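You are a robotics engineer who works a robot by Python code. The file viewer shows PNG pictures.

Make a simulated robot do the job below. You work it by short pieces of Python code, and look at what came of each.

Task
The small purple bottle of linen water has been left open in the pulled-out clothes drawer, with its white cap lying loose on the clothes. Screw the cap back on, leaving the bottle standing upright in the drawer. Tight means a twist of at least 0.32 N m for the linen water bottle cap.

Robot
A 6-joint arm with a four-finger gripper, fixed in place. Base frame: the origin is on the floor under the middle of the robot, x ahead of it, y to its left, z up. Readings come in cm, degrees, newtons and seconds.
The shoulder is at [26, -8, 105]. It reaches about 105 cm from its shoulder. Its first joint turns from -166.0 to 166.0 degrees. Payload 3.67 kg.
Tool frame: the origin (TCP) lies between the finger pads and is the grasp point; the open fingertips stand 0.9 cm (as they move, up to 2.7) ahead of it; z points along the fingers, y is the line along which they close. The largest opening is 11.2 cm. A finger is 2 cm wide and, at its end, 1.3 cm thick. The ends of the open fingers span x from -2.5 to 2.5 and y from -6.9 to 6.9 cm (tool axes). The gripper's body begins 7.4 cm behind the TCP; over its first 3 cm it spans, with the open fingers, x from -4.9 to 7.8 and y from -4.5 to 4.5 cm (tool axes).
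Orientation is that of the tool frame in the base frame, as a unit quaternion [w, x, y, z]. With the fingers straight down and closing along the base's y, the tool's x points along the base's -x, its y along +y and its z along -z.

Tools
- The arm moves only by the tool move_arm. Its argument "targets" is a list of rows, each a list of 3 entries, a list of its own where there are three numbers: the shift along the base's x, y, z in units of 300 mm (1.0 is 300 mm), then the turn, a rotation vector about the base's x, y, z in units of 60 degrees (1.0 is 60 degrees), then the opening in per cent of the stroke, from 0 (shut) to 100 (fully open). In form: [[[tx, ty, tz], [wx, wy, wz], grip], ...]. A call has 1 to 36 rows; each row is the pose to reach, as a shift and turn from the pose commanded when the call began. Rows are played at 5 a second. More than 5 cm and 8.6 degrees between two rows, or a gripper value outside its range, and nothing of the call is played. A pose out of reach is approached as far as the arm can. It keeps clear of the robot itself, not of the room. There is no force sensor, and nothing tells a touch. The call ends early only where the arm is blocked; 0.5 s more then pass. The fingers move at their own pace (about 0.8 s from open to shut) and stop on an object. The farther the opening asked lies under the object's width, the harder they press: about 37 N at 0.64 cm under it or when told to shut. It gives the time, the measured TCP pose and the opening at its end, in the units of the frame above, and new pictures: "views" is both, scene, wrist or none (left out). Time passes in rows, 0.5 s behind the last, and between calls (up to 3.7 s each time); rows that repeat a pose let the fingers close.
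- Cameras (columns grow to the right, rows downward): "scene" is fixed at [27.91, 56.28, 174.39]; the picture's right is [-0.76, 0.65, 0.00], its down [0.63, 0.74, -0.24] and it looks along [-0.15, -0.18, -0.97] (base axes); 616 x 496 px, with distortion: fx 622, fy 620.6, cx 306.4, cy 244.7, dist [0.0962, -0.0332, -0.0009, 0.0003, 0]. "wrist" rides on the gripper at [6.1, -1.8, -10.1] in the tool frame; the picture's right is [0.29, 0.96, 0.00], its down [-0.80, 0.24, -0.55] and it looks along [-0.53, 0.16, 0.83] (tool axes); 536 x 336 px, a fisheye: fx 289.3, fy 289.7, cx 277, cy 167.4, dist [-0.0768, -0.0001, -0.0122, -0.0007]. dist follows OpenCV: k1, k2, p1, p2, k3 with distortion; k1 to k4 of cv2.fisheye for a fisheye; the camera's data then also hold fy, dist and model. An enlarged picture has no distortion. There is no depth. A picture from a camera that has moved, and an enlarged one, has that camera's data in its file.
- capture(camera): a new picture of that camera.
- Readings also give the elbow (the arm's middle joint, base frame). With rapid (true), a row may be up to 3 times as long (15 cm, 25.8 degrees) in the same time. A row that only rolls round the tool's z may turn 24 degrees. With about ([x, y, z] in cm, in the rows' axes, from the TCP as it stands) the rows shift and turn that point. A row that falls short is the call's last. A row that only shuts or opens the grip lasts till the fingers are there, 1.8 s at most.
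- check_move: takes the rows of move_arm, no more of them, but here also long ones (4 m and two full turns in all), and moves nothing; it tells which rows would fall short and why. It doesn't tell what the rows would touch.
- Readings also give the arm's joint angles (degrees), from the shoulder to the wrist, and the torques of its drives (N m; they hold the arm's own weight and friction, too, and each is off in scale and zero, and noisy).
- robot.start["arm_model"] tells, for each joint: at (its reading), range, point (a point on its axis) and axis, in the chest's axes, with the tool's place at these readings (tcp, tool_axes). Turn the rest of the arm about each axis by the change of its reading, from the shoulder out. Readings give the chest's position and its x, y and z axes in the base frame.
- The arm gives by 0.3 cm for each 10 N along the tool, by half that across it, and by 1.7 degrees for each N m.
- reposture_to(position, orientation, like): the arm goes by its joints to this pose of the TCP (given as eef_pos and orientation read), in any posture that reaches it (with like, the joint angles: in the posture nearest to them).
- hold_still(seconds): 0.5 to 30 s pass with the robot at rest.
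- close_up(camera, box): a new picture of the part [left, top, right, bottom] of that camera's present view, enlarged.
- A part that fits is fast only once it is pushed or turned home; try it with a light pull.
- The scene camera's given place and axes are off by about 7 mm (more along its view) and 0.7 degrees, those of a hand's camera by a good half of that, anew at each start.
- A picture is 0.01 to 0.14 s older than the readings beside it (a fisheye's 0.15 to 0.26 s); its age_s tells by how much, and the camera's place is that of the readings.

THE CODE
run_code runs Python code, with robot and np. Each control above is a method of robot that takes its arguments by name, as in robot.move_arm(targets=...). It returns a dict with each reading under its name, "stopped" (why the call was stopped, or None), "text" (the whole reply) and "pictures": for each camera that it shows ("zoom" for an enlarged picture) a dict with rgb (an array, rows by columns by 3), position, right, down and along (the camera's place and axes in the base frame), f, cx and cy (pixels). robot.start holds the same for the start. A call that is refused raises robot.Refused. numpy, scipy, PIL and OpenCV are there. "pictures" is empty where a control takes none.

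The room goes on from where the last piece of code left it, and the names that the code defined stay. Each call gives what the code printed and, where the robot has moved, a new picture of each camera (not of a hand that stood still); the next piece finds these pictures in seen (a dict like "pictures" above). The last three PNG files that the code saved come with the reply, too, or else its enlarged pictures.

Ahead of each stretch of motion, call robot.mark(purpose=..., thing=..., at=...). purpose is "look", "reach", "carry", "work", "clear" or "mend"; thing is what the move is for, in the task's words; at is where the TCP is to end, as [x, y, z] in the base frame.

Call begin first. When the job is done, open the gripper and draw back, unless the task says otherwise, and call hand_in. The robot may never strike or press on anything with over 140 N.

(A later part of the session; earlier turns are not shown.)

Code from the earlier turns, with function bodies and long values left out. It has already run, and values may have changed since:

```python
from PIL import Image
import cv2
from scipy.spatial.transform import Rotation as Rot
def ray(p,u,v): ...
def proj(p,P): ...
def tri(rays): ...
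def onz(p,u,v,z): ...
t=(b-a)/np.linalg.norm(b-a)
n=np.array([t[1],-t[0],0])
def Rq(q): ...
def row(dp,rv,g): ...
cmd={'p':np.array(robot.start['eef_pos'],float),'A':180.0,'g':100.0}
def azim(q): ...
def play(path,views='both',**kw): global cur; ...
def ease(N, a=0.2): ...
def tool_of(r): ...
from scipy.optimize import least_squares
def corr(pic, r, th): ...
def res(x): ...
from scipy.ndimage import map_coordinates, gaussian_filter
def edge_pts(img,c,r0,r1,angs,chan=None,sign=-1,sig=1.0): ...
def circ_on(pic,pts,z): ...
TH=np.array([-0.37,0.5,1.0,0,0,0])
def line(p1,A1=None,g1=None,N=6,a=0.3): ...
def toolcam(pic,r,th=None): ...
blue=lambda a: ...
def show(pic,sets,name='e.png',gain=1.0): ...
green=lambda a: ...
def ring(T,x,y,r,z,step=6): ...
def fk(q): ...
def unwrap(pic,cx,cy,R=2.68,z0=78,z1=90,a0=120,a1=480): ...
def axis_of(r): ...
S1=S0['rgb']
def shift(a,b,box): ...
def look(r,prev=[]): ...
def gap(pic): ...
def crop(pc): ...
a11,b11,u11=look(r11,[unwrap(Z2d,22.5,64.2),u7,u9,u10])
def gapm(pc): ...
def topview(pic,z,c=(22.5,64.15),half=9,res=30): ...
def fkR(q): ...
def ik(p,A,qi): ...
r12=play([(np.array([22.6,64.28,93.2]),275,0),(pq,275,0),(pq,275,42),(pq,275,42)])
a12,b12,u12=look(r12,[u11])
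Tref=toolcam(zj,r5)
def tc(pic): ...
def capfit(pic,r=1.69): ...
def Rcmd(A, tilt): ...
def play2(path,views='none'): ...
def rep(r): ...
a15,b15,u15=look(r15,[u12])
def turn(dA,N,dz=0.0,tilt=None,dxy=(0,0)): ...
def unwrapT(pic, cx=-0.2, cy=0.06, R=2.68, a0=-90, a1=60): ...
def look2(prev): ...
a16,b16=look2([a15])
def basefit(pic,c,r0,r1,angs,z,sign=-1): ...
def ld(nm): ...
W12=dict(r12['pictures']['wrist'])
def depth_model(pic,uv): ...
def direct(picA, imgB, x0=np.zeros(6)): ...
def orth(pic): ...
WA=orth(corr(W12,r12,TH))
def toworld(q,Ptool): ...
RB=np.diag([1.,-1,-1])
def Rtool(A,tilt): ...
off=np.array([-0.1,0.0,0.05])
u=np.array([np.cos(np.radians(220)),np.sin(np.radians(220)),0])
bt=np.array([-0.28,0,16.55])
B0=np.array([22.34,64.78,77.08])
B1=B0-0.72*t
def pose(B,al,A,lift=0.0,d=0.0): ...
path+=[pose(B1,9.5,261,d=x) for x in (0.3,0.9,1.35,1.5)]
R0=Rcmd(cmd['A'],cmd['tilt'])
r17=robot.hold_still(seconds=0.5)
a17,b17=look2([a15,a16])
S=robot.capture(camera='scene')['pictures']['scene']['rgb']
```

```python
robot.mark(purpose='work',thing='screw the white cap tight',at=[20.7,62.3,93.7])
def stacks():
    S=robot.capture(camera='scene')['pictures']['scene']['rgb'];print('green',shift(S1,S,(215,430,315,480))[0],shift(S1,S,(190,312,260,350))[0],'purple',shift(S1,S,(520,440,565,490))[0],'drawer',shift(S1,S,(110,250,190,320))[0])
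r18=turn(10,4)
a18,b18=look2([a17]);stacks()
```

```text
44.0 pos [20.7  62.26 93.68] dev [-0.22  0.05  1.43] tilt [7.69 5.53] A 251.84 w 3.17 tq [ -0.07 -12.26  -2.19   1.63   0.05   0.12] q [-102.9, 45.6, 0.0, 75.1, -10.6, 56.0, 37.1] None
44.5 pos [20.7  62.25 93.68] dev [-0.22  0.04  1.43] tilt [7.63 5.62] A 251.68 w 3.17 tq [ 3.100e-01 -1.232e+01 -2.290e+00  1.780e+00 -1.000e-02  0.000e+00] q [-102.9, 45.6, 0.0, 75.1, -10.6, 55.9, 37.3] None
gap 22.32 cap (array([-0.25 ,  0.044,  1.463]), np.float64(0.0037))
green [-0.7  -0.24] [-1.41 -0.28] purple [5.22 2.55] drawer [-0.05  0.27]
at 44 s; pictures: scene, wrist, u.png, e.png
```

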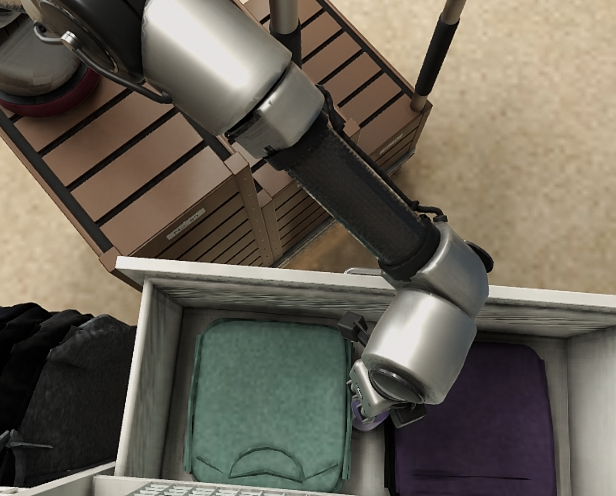

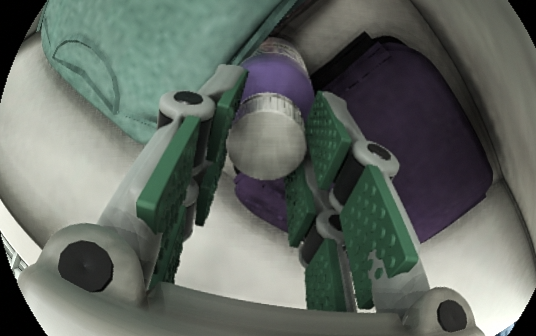

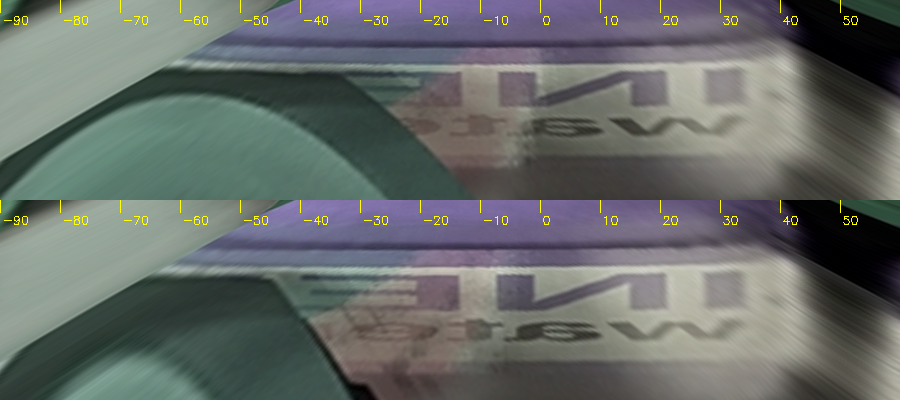

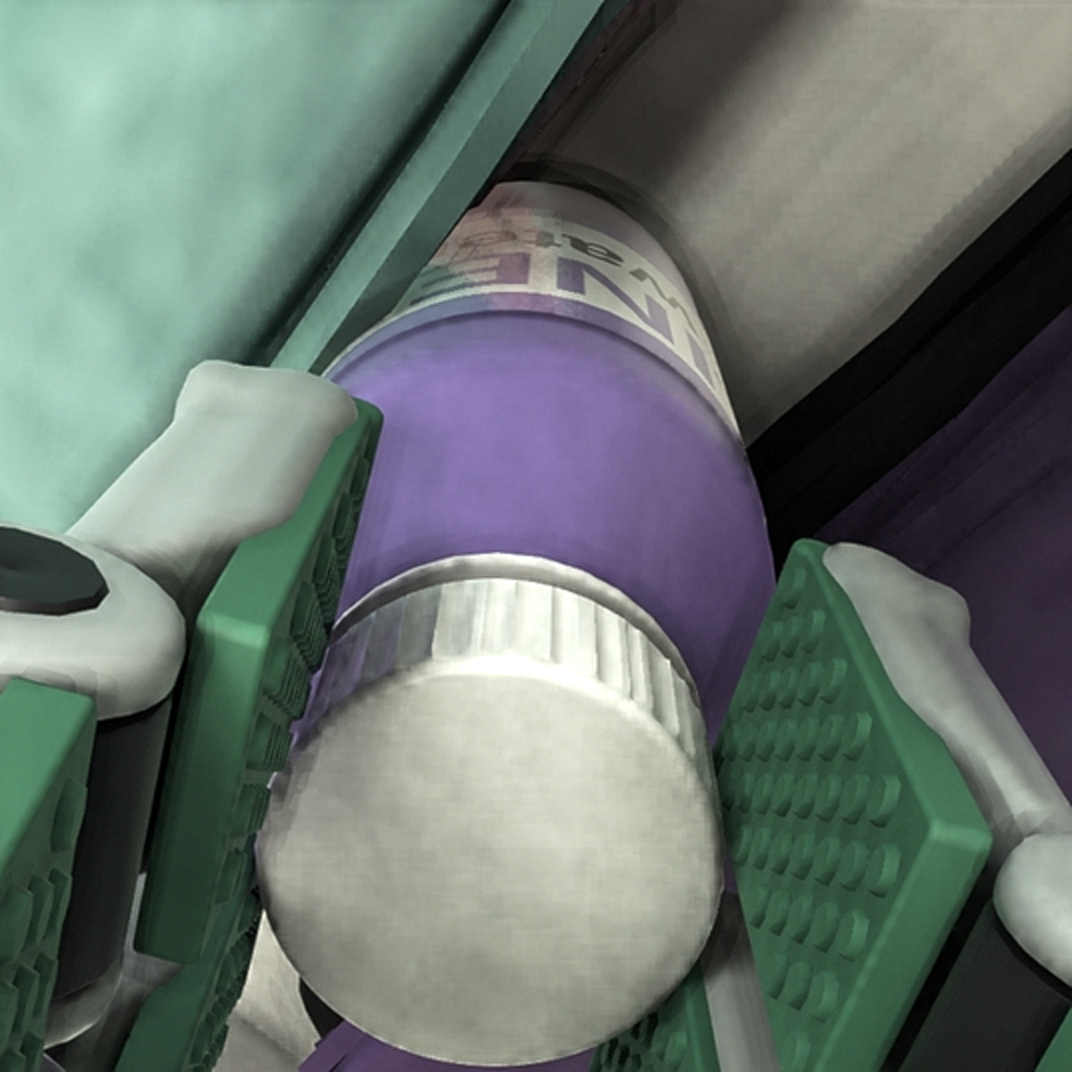

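```python
r19=turn(12,4)
a19,b19=look2([a17,a18]);stacks()
h=robot.hold_still(seconds=0.5);rep(h)
```

```text
45.5 pos [20.77 62.23 93.7 ] dev [-0.15  0.02  1.45] tilt [7.84 5.4 ] A 239.77 w 3.17 tq [ 5.100e-01 -1.322e+01 -2.100e+00  2.030e+00 -3.200e-01  1.000e-02] q [-102.9, 45.7, 0.0, 74.9, -10.7, 56.3, 49.0] None
46.0 pos [20.78 62.23 93.7 ] dev [-0.14  0.02  1.45] tilt [7.69 5.18] A 239.7 w 3.17 tq [ -0.25 -12.86  -1.78   1.91  -0.21   0.08] q [-102.9, 45.7, 0.0, 74.9, -10.7, 56.3, 49.2] None
gap 22.3 cap (array([-0.095, -0.024,  1.221]), np.float64(0.0073))
green [-1.32 -0.62] [-2.2 -0.6] purple [5.23 2.4 ] drawer [-0.05  0.3 ]
46.5 pos [20.78 62.23 93.7 ] dev [-0.14  0.02  1.45] tilt [7.75 5.32] A 239.45 w 3.17 tq [ -0.36 -12.97  -2.08   1.8   -0.27  -0.05] q [-102.9, 45.7, 0.0, 74.9, -10.7, 56.3, 49.3] None
at 46 s; pictures: scene, wrist, u.png, e.png
```

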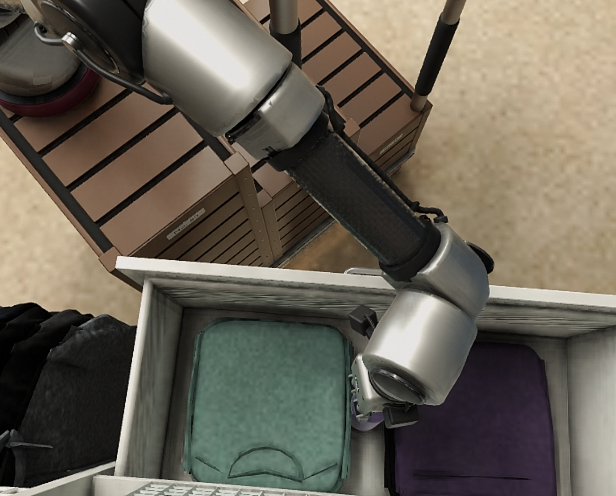

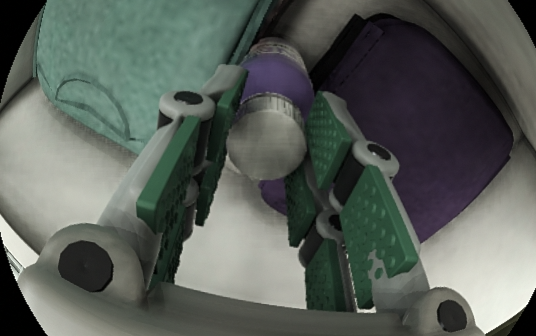

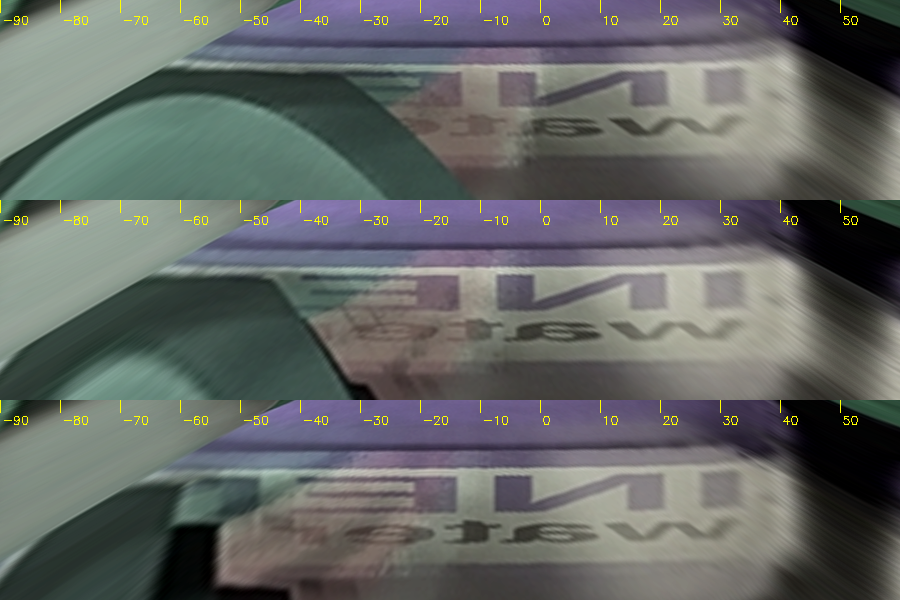

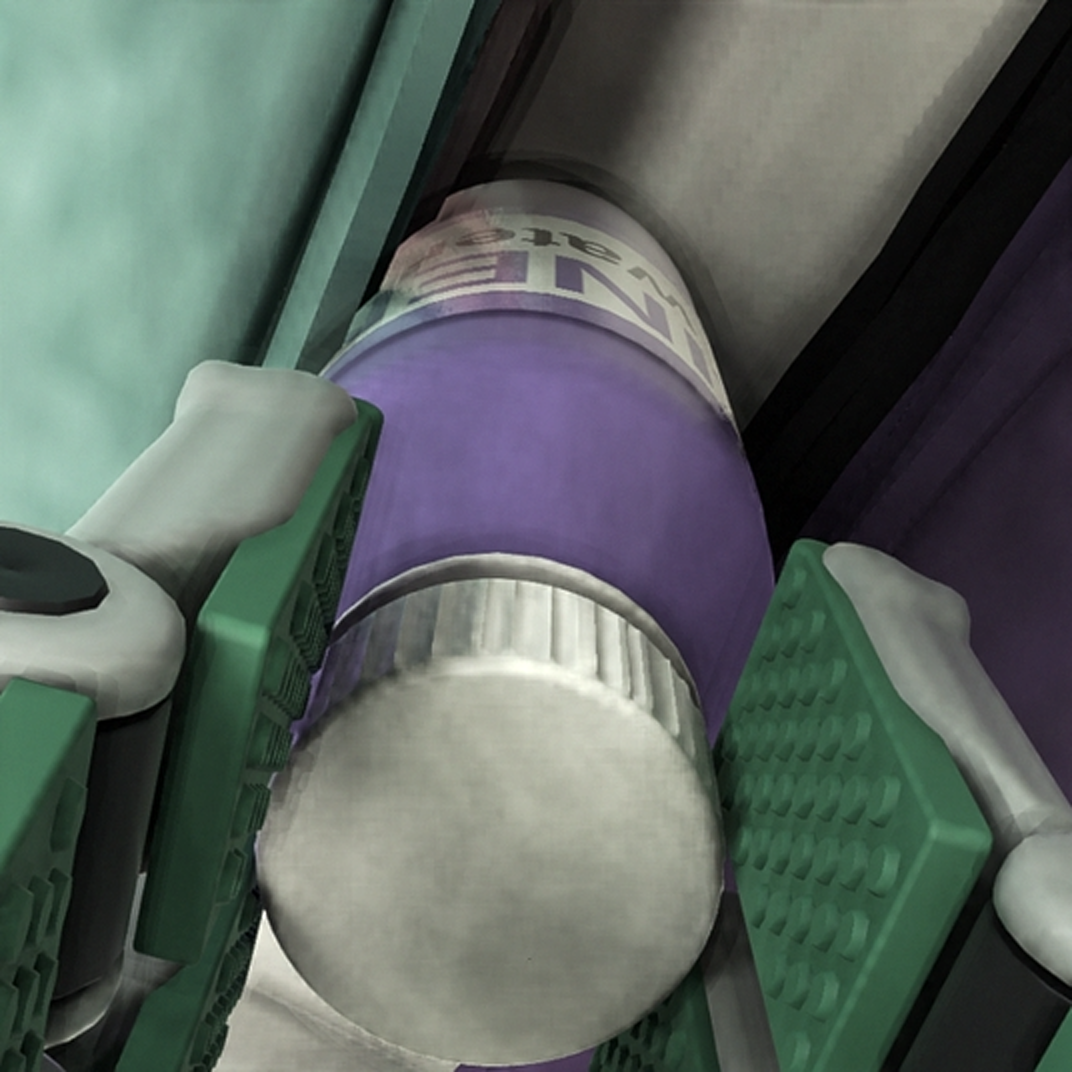

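```python
def tn(tt,nn,z): return tt*t+nn*n+np.array([0,0,z])
robot.mark(purpose='carry',thing='linen water bottle onto the green clothes for grip',at=[27.25,56.0,101.5])
pa=pose(B1,9.5,239,d=0.6);pb=pose(B1,9.5,239,d=0.0,lift=0.15)
path=[pa,pb]
from scipy.interpolate import BSpline
def spline(ctrl,N,a=0.2):
    ctrl=np.array(ctrl,float);k=2;m=len(ctrl)
    sp=BSpline(np.r_[np.zeros(k),np.linspace(0,1,m-k+1),np.ones(k)],ctrl,k)
    uu=np.linspace(0,1,500);P=sp(uu);L=np.r_[0,np.cumsum(np.linalg.norm(np.diff(P,axis=0),axis=1))]
    return [(sp(np.interp(s*L[-1],L,uu)),s) for s in ease(N,a)]
ctrl=[pb[0],tn(29.7,58.85,95)-off,tn(29.7,58.85,101.5)-off,tn(29.4,58.85,104.2)-off,tn(20.8,58.85,104.2)-off,tn(20.5,58.85,102.6)-off,tn(20.5,58.85,101.2)-off]
A1=305
tl1=-0.4*np.array([np.cos(np.radians(A1)),np.sin(np.radians(A1))])
for p,s in spline(ctrl,16):
    w=min(1,s/0.3);w=w*w*(3-2*w)
    path.append((p,239+(A1-239)*s,0,pb[3]*(1-w)+tl1*w))
for p,A,g,tl in path:
    Bc=p+off+Rtool(A,tl)@np.array([0.05,0,16.55]);print(p.round(2),round(A),tl.round(1),'foot t,n,z',round(Bc@t,2),round(Bc@n,2),round(Bc[2],2))
```

```text
[20.84 62.21 93.15] 239 [7.3 5.7] foot t,n,z 29.17 61.17 76.86
[20.79 62.22 93.9 ] 239 [7.3 6.1] foot t,n,z 29.31 61.2 77.62
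[20.81 62.28 94.14] 240 [7.2 6.1] foot t,n,z 29.34 61.25 77.86
[20.85 62.41 94.89] 242 [6.7 5.7] foot t,n,z 29.41 61.2 78.58
[20.89 62.51 96.15] 246 [5.  4.4] foot t,n,z 29.54 60.67 79.75
[20.91 62.55 97.77] 251 [2.1 2.1] foot t,n,z 29.68 59.68 81.29
[20.91 62.55 99.39] 257 [0.  0.5] foot t,n,z 29.77 58.92 82.89
[ 20.93  62.52 101.01] 262 [-0.2  0.3] foot t,n,z 29.75 58.83 84.51
[ 21.    62.46 102.62] 267 [-0.2  0.3] foot t,n,z 29.65 58.83 86.12
[ 21.71  61.74 103.75] 272 [-0.2  0.3] foot t,n,z 28.64 58.84 87.25
[ 22.82  60.62 104.07] 277 [-0.2  0.3] foot t,n,z 27.05 58.84 87.57
[ 23.96  59.47 104.15] 282 [-0.2  0.3] foot t,n,z 25.44 58.84 87.65
[ 25.1   58.33 104.13] 287 [-0.2  0.3] foot t,n,z 23.81 58.85 87.63
[ 26.24  57.18 104.  ] 293 [-0.2  0.3] foot t,n,z 22.2 58.85 87.5
[ 27.27  56.15 103.42] 298 [-0.2  0.3] foot t,n,z 20.74 58.86 86.92
[ 27.38  56.04 102.16] 302 [-0.2  0.3] foot t,n,z 20.59 58.86 85.66
[ 27.39  56.03 101.4 ] 304 [-0.2  0.3] foot t,n,z 20.57 58.86 84.9
[ 27.39  56.02 101.15] 305 [-0.2  0.3] foot t,n,z 20.56 58.86 84.65
at 46 s; pictures: none, as the robot has not moved
```

```python
r20=play2(path);r20=robot.hold_still(seconds=0.5);rep(r20)
a20,b20=look2([a12,a19]);stacks()
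for nm,pc in (('r15',a15),('r20',a20)):
    print(nm,'label',shift(a12['rgb'],pc['rgb'],(265,130,345,175)),'collar',shift(a12['rgb'],pc['rgb'],(200,265,310,330)))
```

```text
50.6 pos [ 27.37  55.97 101.21] dev [-0.02 -0.05  0.06] tilt [-0.35  0.31] A 305.08 w 3.17 tq [  0.56 -22.85 -13.2   -1.47   0.05  -0.08] q [-95.1, 34.9, 0.0, 80.1, 0.1, 64.5, -30.1] None
51.1 pos [ 27.42  55.97 101.29] dev [ 0.03 -0.05  0.14] tilt [-0.41  0.21] A 305.07 w 3.17 tq [  0.46 -24.34 -13.3   -1.59  -0.14  -0.13] q [-95.0, 35.0, 0.0, 80.1, 0.2, 64.5, -30.1] None
gap 22.68 cap (array([-0.245,  0.051,  1.454]), np.float64(0.0023))
Traceback (most recent call last):
  File "code49", line 2, in <module>
    a20,b20=look2([a12,a19]);stacks()
                             ~~~~~~^^
  File "code46", line 3, in stacks
    S=robot.capture(camera='scene')['pictures']['scene']['rgb'];print('green',shift(S1,S,(215,430,315,480))[0],shift(S1,S,(190,312,260,350))[0],'purple',shift(S1,S,(520,440,565,490))[0],'drawer',shift(S1,S,(110,250,190,320))[0])
                                                                              ~~~~~^^^^^^^^^^^^^^^^^^^^^^^^
  File "code25", line 6, in shift
    cc,Wm=cv2.findTransformECC(A,B,Wm,cv2.MOTION_TRANSLATION);return Wm[:,2].round(2),round(cc,3)
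          ~~~~~~~~~~~~~~~~~~~~^^^^^^^^^^^^^^^^^^^^^^^^^^^^^^^
cv2.error: OpenCV(4.12.0) /io/opencv/modules/video/src/ecc.cpp:589: error: (-7:Iterations do not converge) The algorithm stopped before its convergence. The correlation is going to be minimized. Images may be uncorrelated or non-overlapped in function 'findTransformECC'
at 51 s; pictures: scene, wrist, u.png, e.png
```

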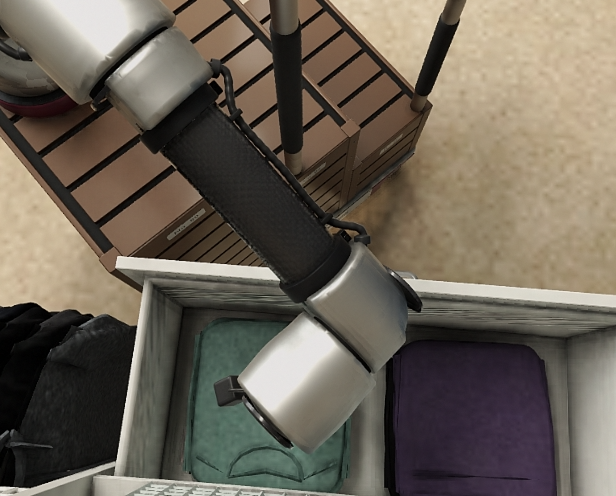

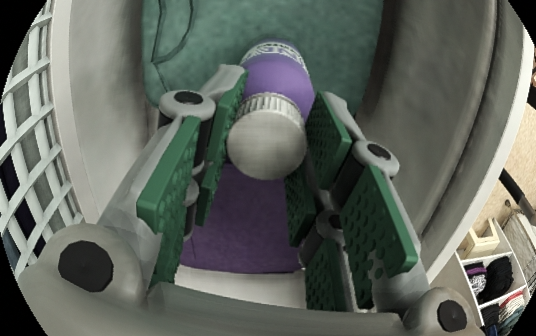

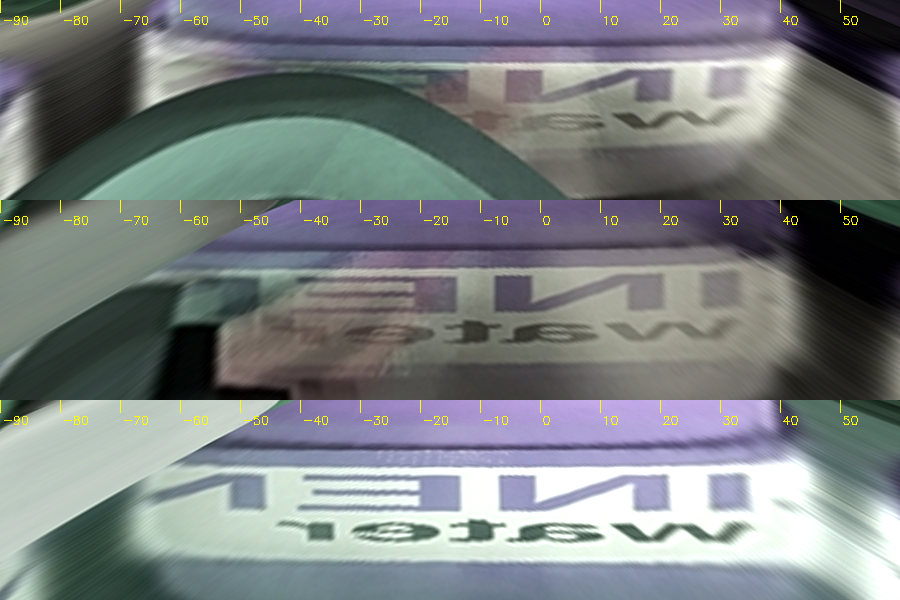

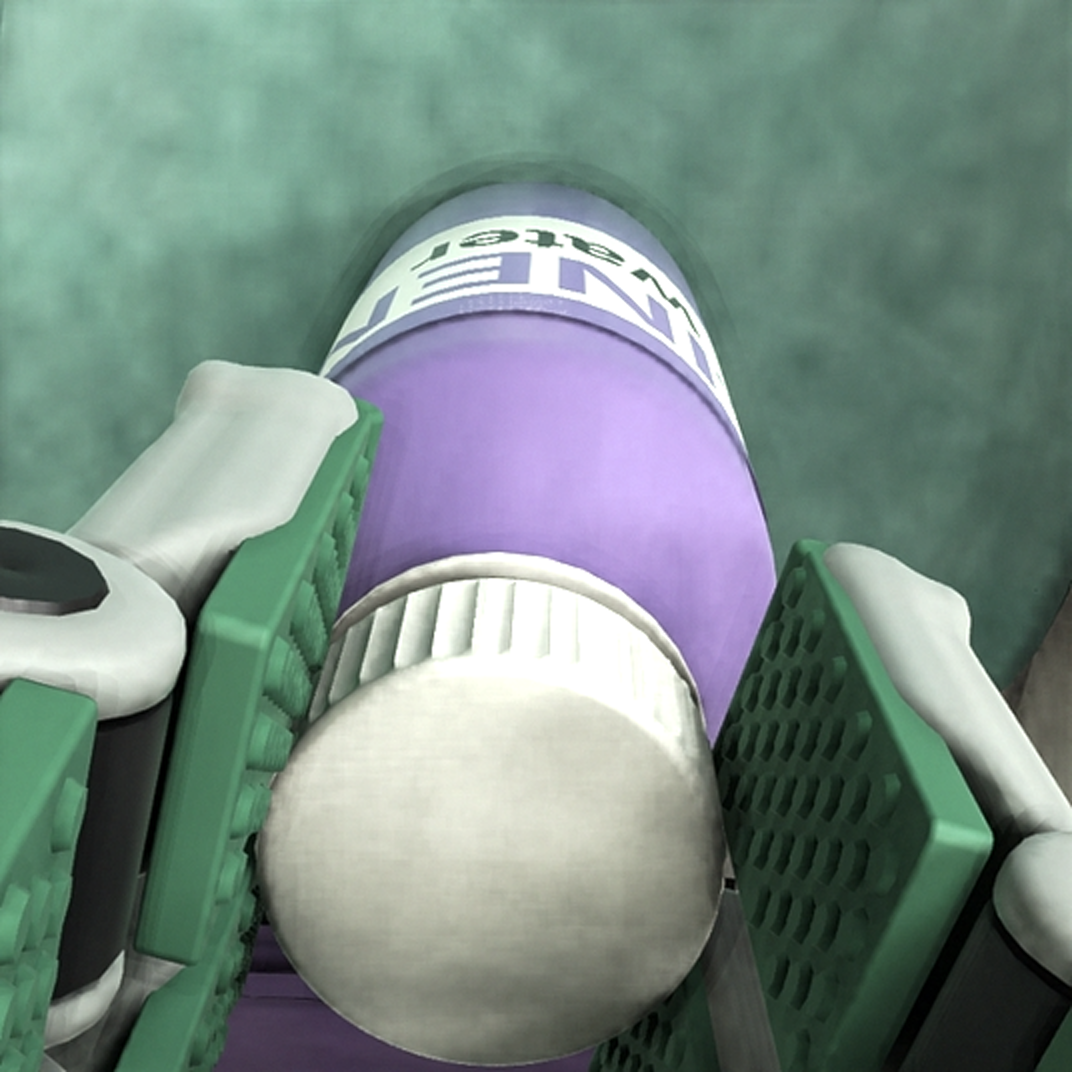

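```python
robot.mark(purpose='work',thing='screw the white cap tight',at=[27.4,56.0,101.2])
pc0=cmd['p'].copy();tc0=cmd['tilt'].copy()
def pressed(d,A): return (pc0+d*np.array([0.04,-0.04,-1]),A,0,tc0+d*np.array([0.02,-0.68]))
path=[pressed(d,305) for d in (0.4,1.0,1.5,1.75)]+[pressed(1.75+0.02*s,305-14*s) for s in ease(5,0.2)]
r21=play2(path);r21=robot.hold_still(seconds=0.5);rep(r21)
a21,b21=look2([a20])
def stacks():
    S=robot.capture(camera='scene')['pictures']['scene']['rgb']
    for nm,bx in (('green',(225,455,300,480)),('green2',(186,330,215,375)),('purple',(520,440,565,490)),('drawer',(110,250,190,320))):
        try: print(nm,shift(S1,S,bx),end=' ')
        except cv2.error: print(nm,'hidden',end=' ')
    print()
stacks()
```

```text
53.3 pos [ 27.24  56.13 101.11] dev [-0.22  0.18  1.73] tilt [-0.41  0.  ] A 291.86 w 3.17 tq [ 1.34 -7.23  1.55  1.18  0.29  0.15] q [-95.0, 35.5, 0.0, 79.5, 0.3, 64.9, -16.9] None
53.8 pos [ 27.24  56.13 101.11] dev [-0.22  0.18  1.73] tilt [-0.35  0.1 ] A 291.44 w 3.17 tq [ 1.42 -8.06  1.58  1.04  0.19  0.04] q [-95.0, 35.5, 0.0, 79.5, 0.3, 64.9, -16.5] None
gap 22.0 cap (array([-0.263,  0.055,  1.482]), np.float64(0.0028))
green (array([-1.44, -0.75], dtype=float32), 0.912) green2 (array([-2.22,  0.5 ], dtype=float32), 0.962) purple (array([5.72, 2.08], dtype=float32), 0.978) drawer (array([-0.13,  0.25], dtype=float32), 0.994)
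at 54 s; pictures: scene, wrist, u.png, e.png
```

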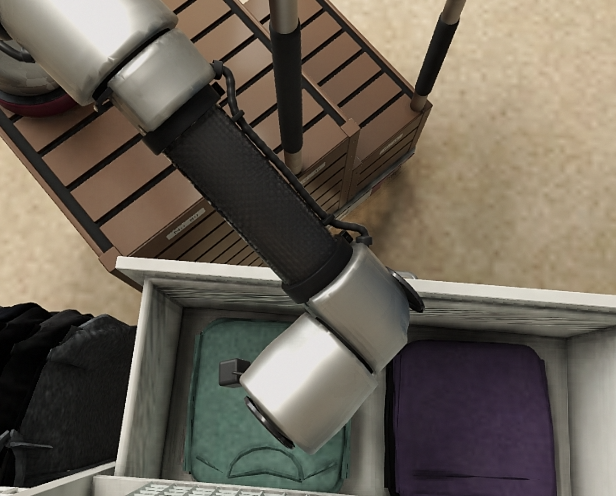

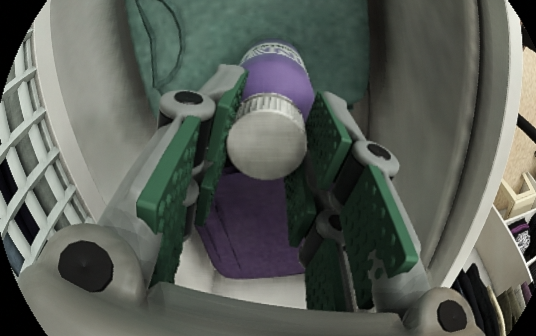

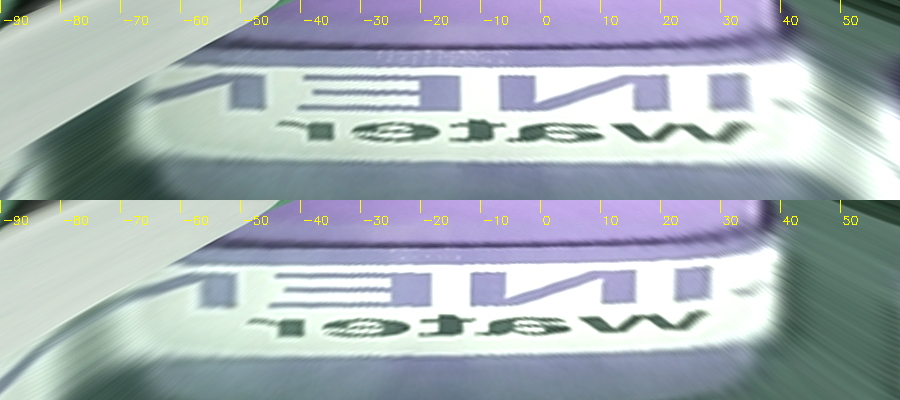

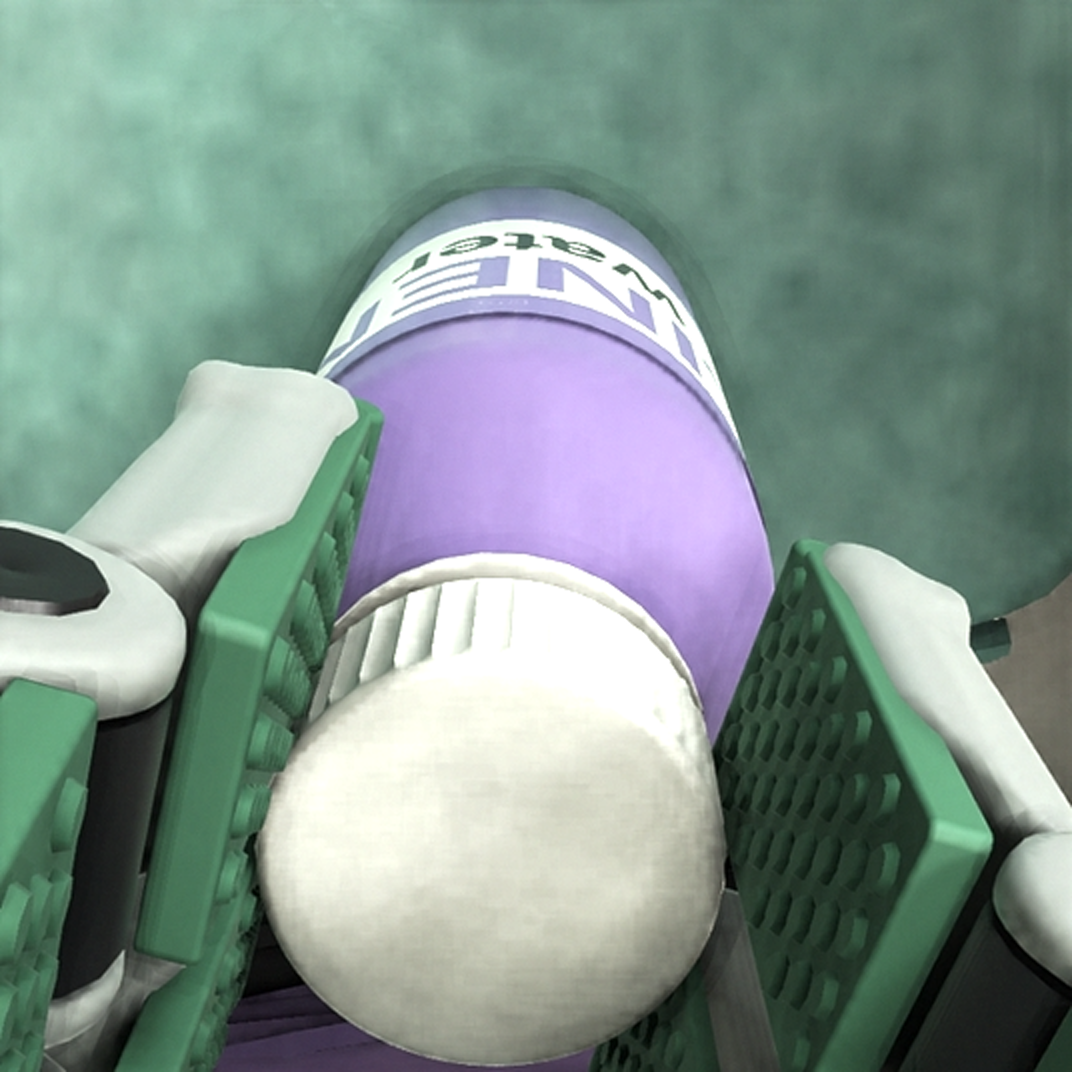

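```python
p1=cmd['p']+np.array([0.07,-0.07,-0.6]);t1=cmd['tilt']+np.array([0,-0.33]);A0=cmd['A']
path=[((cmd['p']+p1)/2,A0,0,(cmd['tilt']+t1)/2),(p1,A0,0,t1)]+[(p1,A0-x,0,t1) for x in (3,8,13,17)]
r22a=play2(path);r22=robot.hold_still(seconds=0.5);rep(r22)
a22,b22=look2([a20,a21]);stacks()
```

```text
55.3 pos [ 27.29  56.02 101.07] dev [-0.24  0.14  2.29] tilt [-0.08 -0.08] A 274.94 w 3.17 tq [ 1.1  -0.04  8.53  2.74  0.63  0.23] q [-95.0, 35.6, 0.0, 79.5, 0.1, 64.9, 0.1] None
55.8 pos [ 27.29  56.02 101.07] dev [-0.24  0.14  2.29] tilt [-0.08 -0.08] A 274.46 w 3.17 tq [ 1.05 -0.01  8.01  2.59  0.62  0.12] q [-95.0, 35.6, 0.0, 79.5, 0.1, 65.0, 0.5] None
gap 20.98 cap (array([-0.234,  0.049,  1.439]), np.float64(0.0042))
green (array([-1.67, -0.76], dtype=float32), 0.972) green2 (array([-2.24, -0.14], dtype=float32), 0.978) purple (array([5.86, 2.32], dtype=float32), 0.969) drawer (array([-0.14,  0.25], dtype=float32), 0.994)
at 56 s; pictures: scene, wrist, u.png, e.png
```

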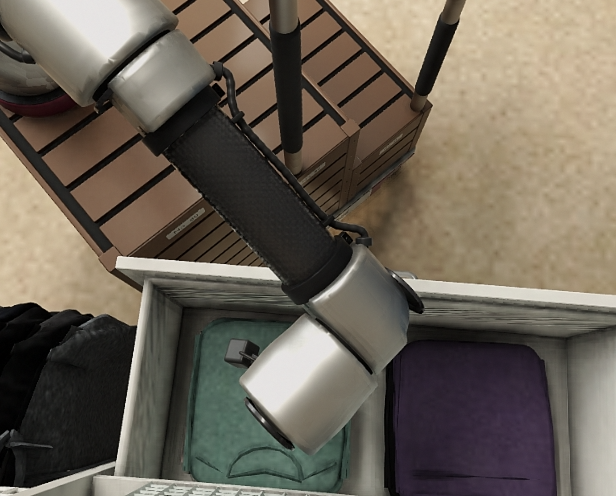

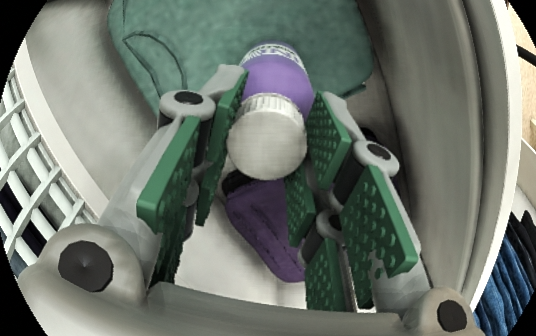

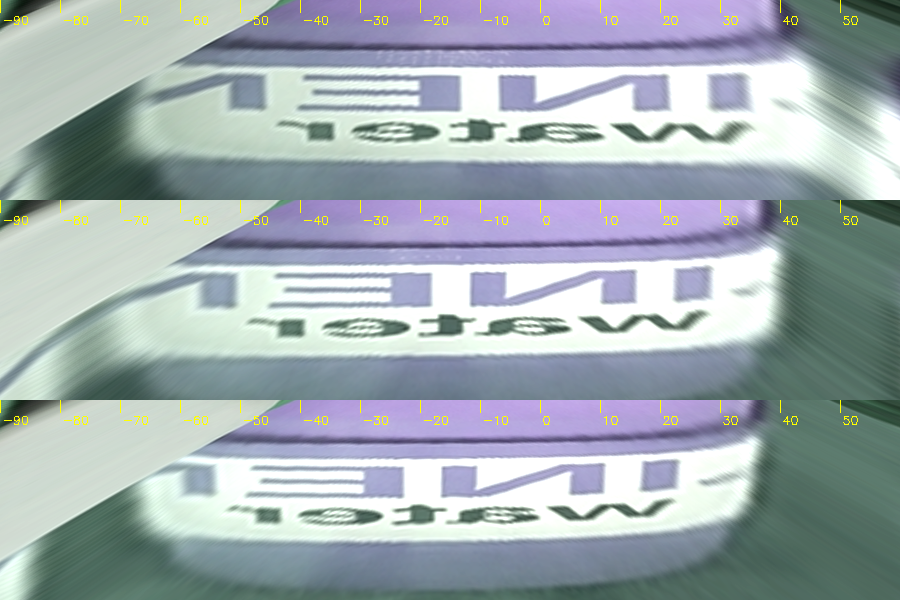

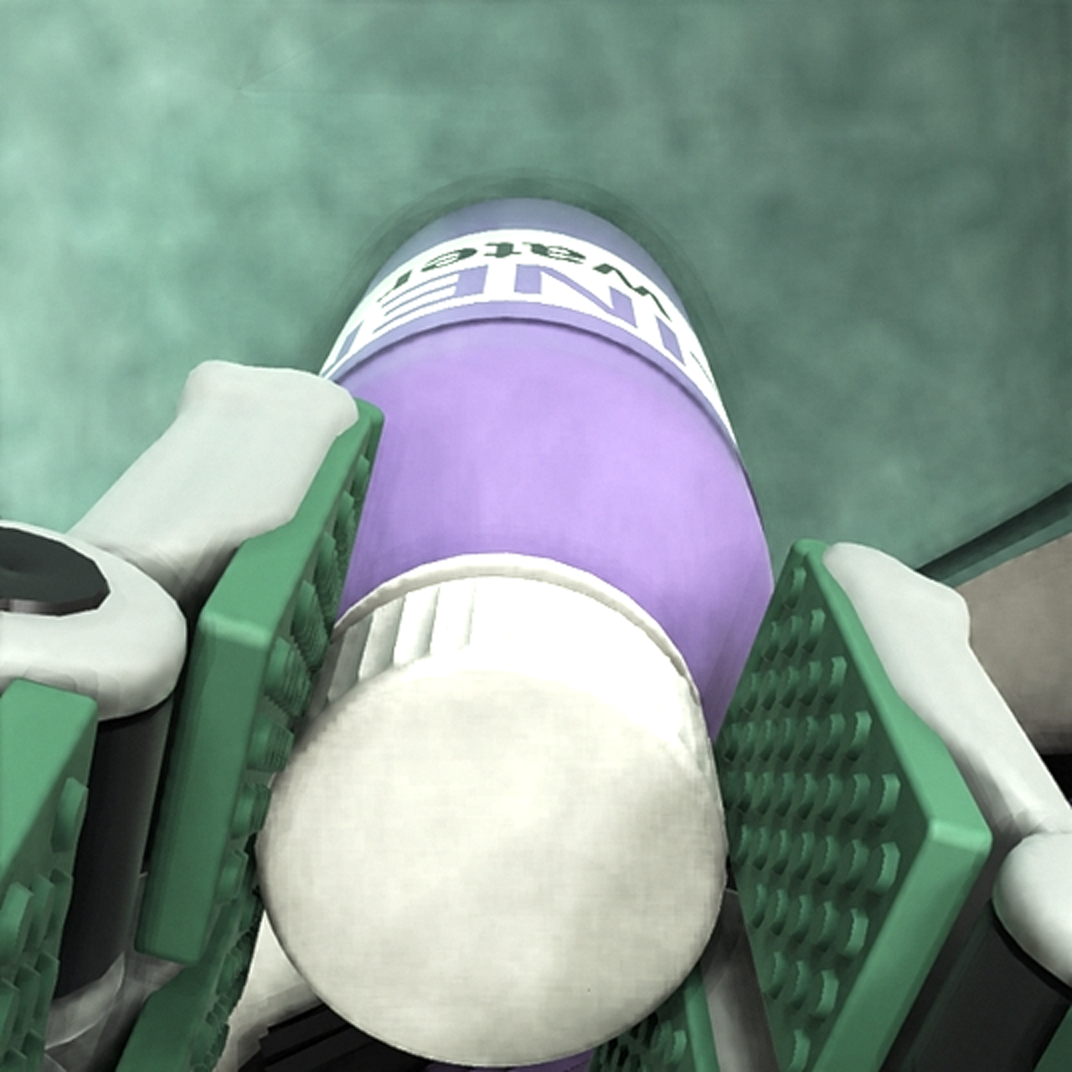

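```python
p1=cmd['p']+np.array([0.05,-0.02,-0.65]);t1=cmd['tilt']+np.array([0,-0.05]);A0=cmd['A']
path=[((cmd['p']+p1)/2,A0,0,(cmd['tilt']+t1)/2),(p1,A0,0,t1)]+[(p1,A0-x,0,t1) for x in (3,8,13,17)]
r23a=play2(path);r23=robot.hold_still(seconds=0.5);rep(r23)
a23,b23=look2([a20,a21,a22]);stacks()
```

```text
57.5 pos [27.36 55.84 98.9 ] dev [-0.22 -0.02  0.77] tilt [-0.04 -1.06] A 257.34 w 3.11 tq [  0.11 -18.57  -7.7   -0.7    0.04  -0.07] q [-95.0, 36.9, 0.0, 80.7, 0.2, 63.5, 17.6] None
58.0 pos [27.37 55.86 98.9 ] dev [-0.21 -0.    0.77] tilt [-0.13 -1.13] A 257.09 w 3.11 tq [ 9.000e-01 -1.842e+01 -7.230e+00 -8.600e-01 -2.100e-01  1.000e-02] q [-95.0, 36.9, 0.0, 80.6, 0.2, 63.6, 17.8] None
gap -75.65 cap (array([ 0.192, -0.023,  0.796]), np.float64(0.1254))
green (array([-0.62, -2.39], dtype=float32), 0.825) green2 (array([0.11, 0.42], dtype=float32), 0.869) purple (array([5.74, 2.09], dtype=float32), 0.977) drawer (array([-0.17,  0.2 ], dtype=float32), 0.996)
at 58 s; pictures: scene, wrist, u.png, e.png
```

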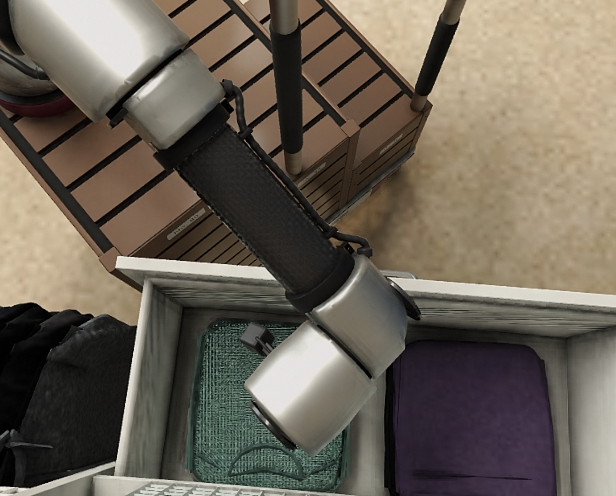

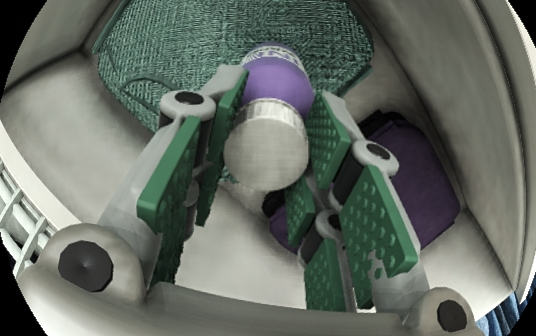

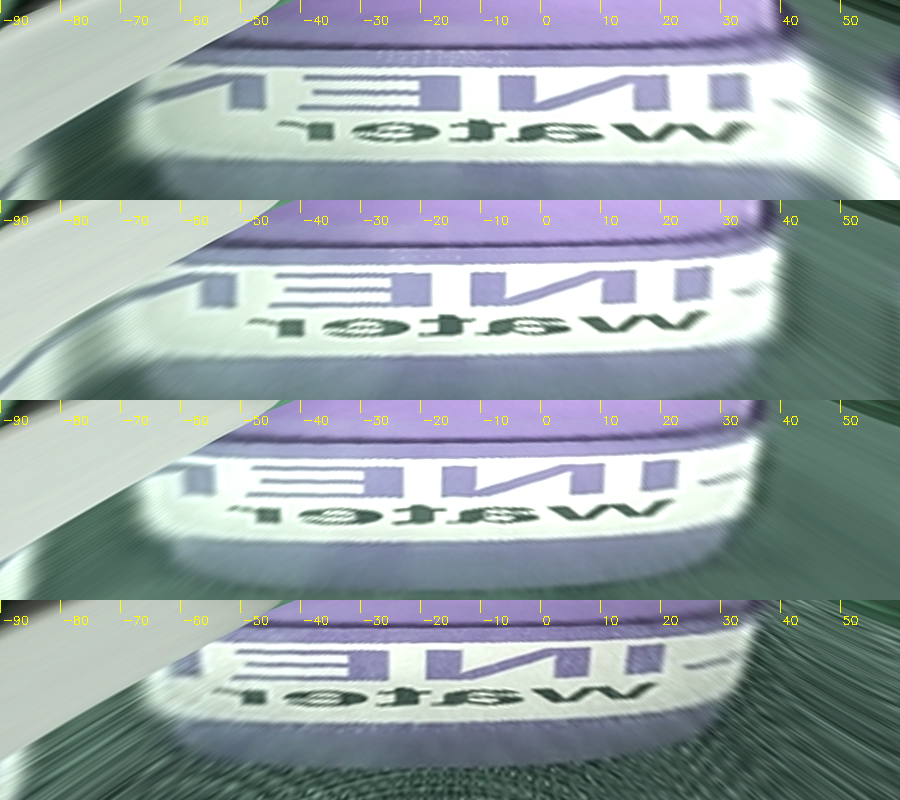

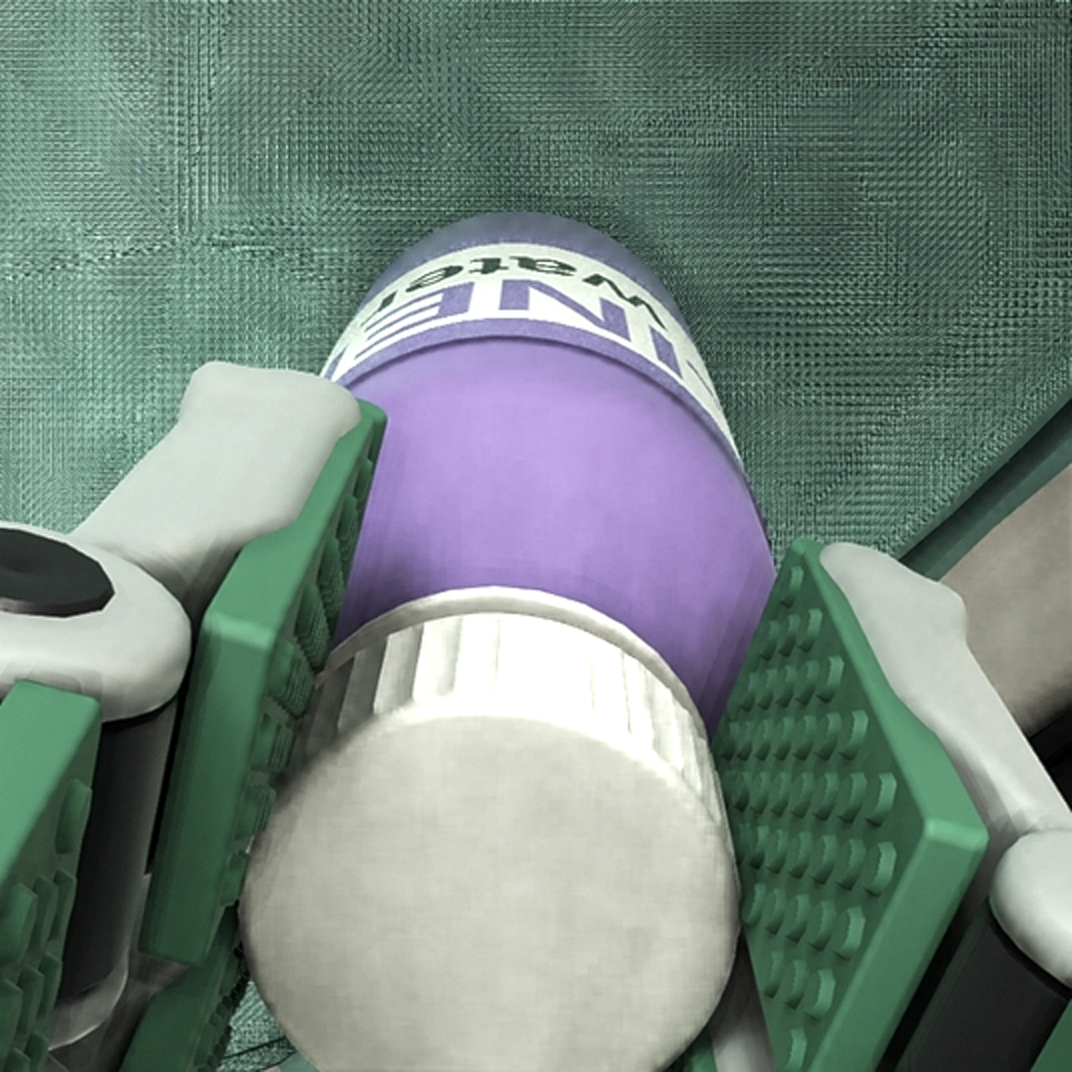

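```python
q1=robot.close_up(camera='scene',box=[165,300,380,496])['pictures']['zoom']
q2=robot.close_up(camera='wrist',box=[40,0,420,230])['pictures']['zoom']
q3=robot.close_up(camera='wrist',box=[205,80,335,210])['pictures']['zoom']
T=tc(q3);c=proj(T,[-0.25,0.05,0.6])[0];rad=np.linalg.norm(proj(T,[-0.25,1.75,0.6])[0]-c)
e=edge_pts(q3['rgb'],c,rad*0.85,rad*1.15,np.arange(0,181,4),chan=green,sign=-1)
f=least_squares(lambda x:np.linalg.norm(np.array([onz(T,u_,v_,x[2])[:2] for u_,v_ in e])-x[:2],axis=1)-1.69,[-.25,0,.6],loss='cauchy',f_scale=0.01);print(f.x,np.median(np.abs(f.fun)))
show(q1,[],'e.png',1.2);show(q2,[],'e2.png',1.2);show(q3,[(e,(255,0,0))],'g.png',1.0)
```

```text
[-0.18282065  0.04611298  0.58633529] 0.10379961946480298
at 58 s; pictures: e.png, e2.png, g.png
```

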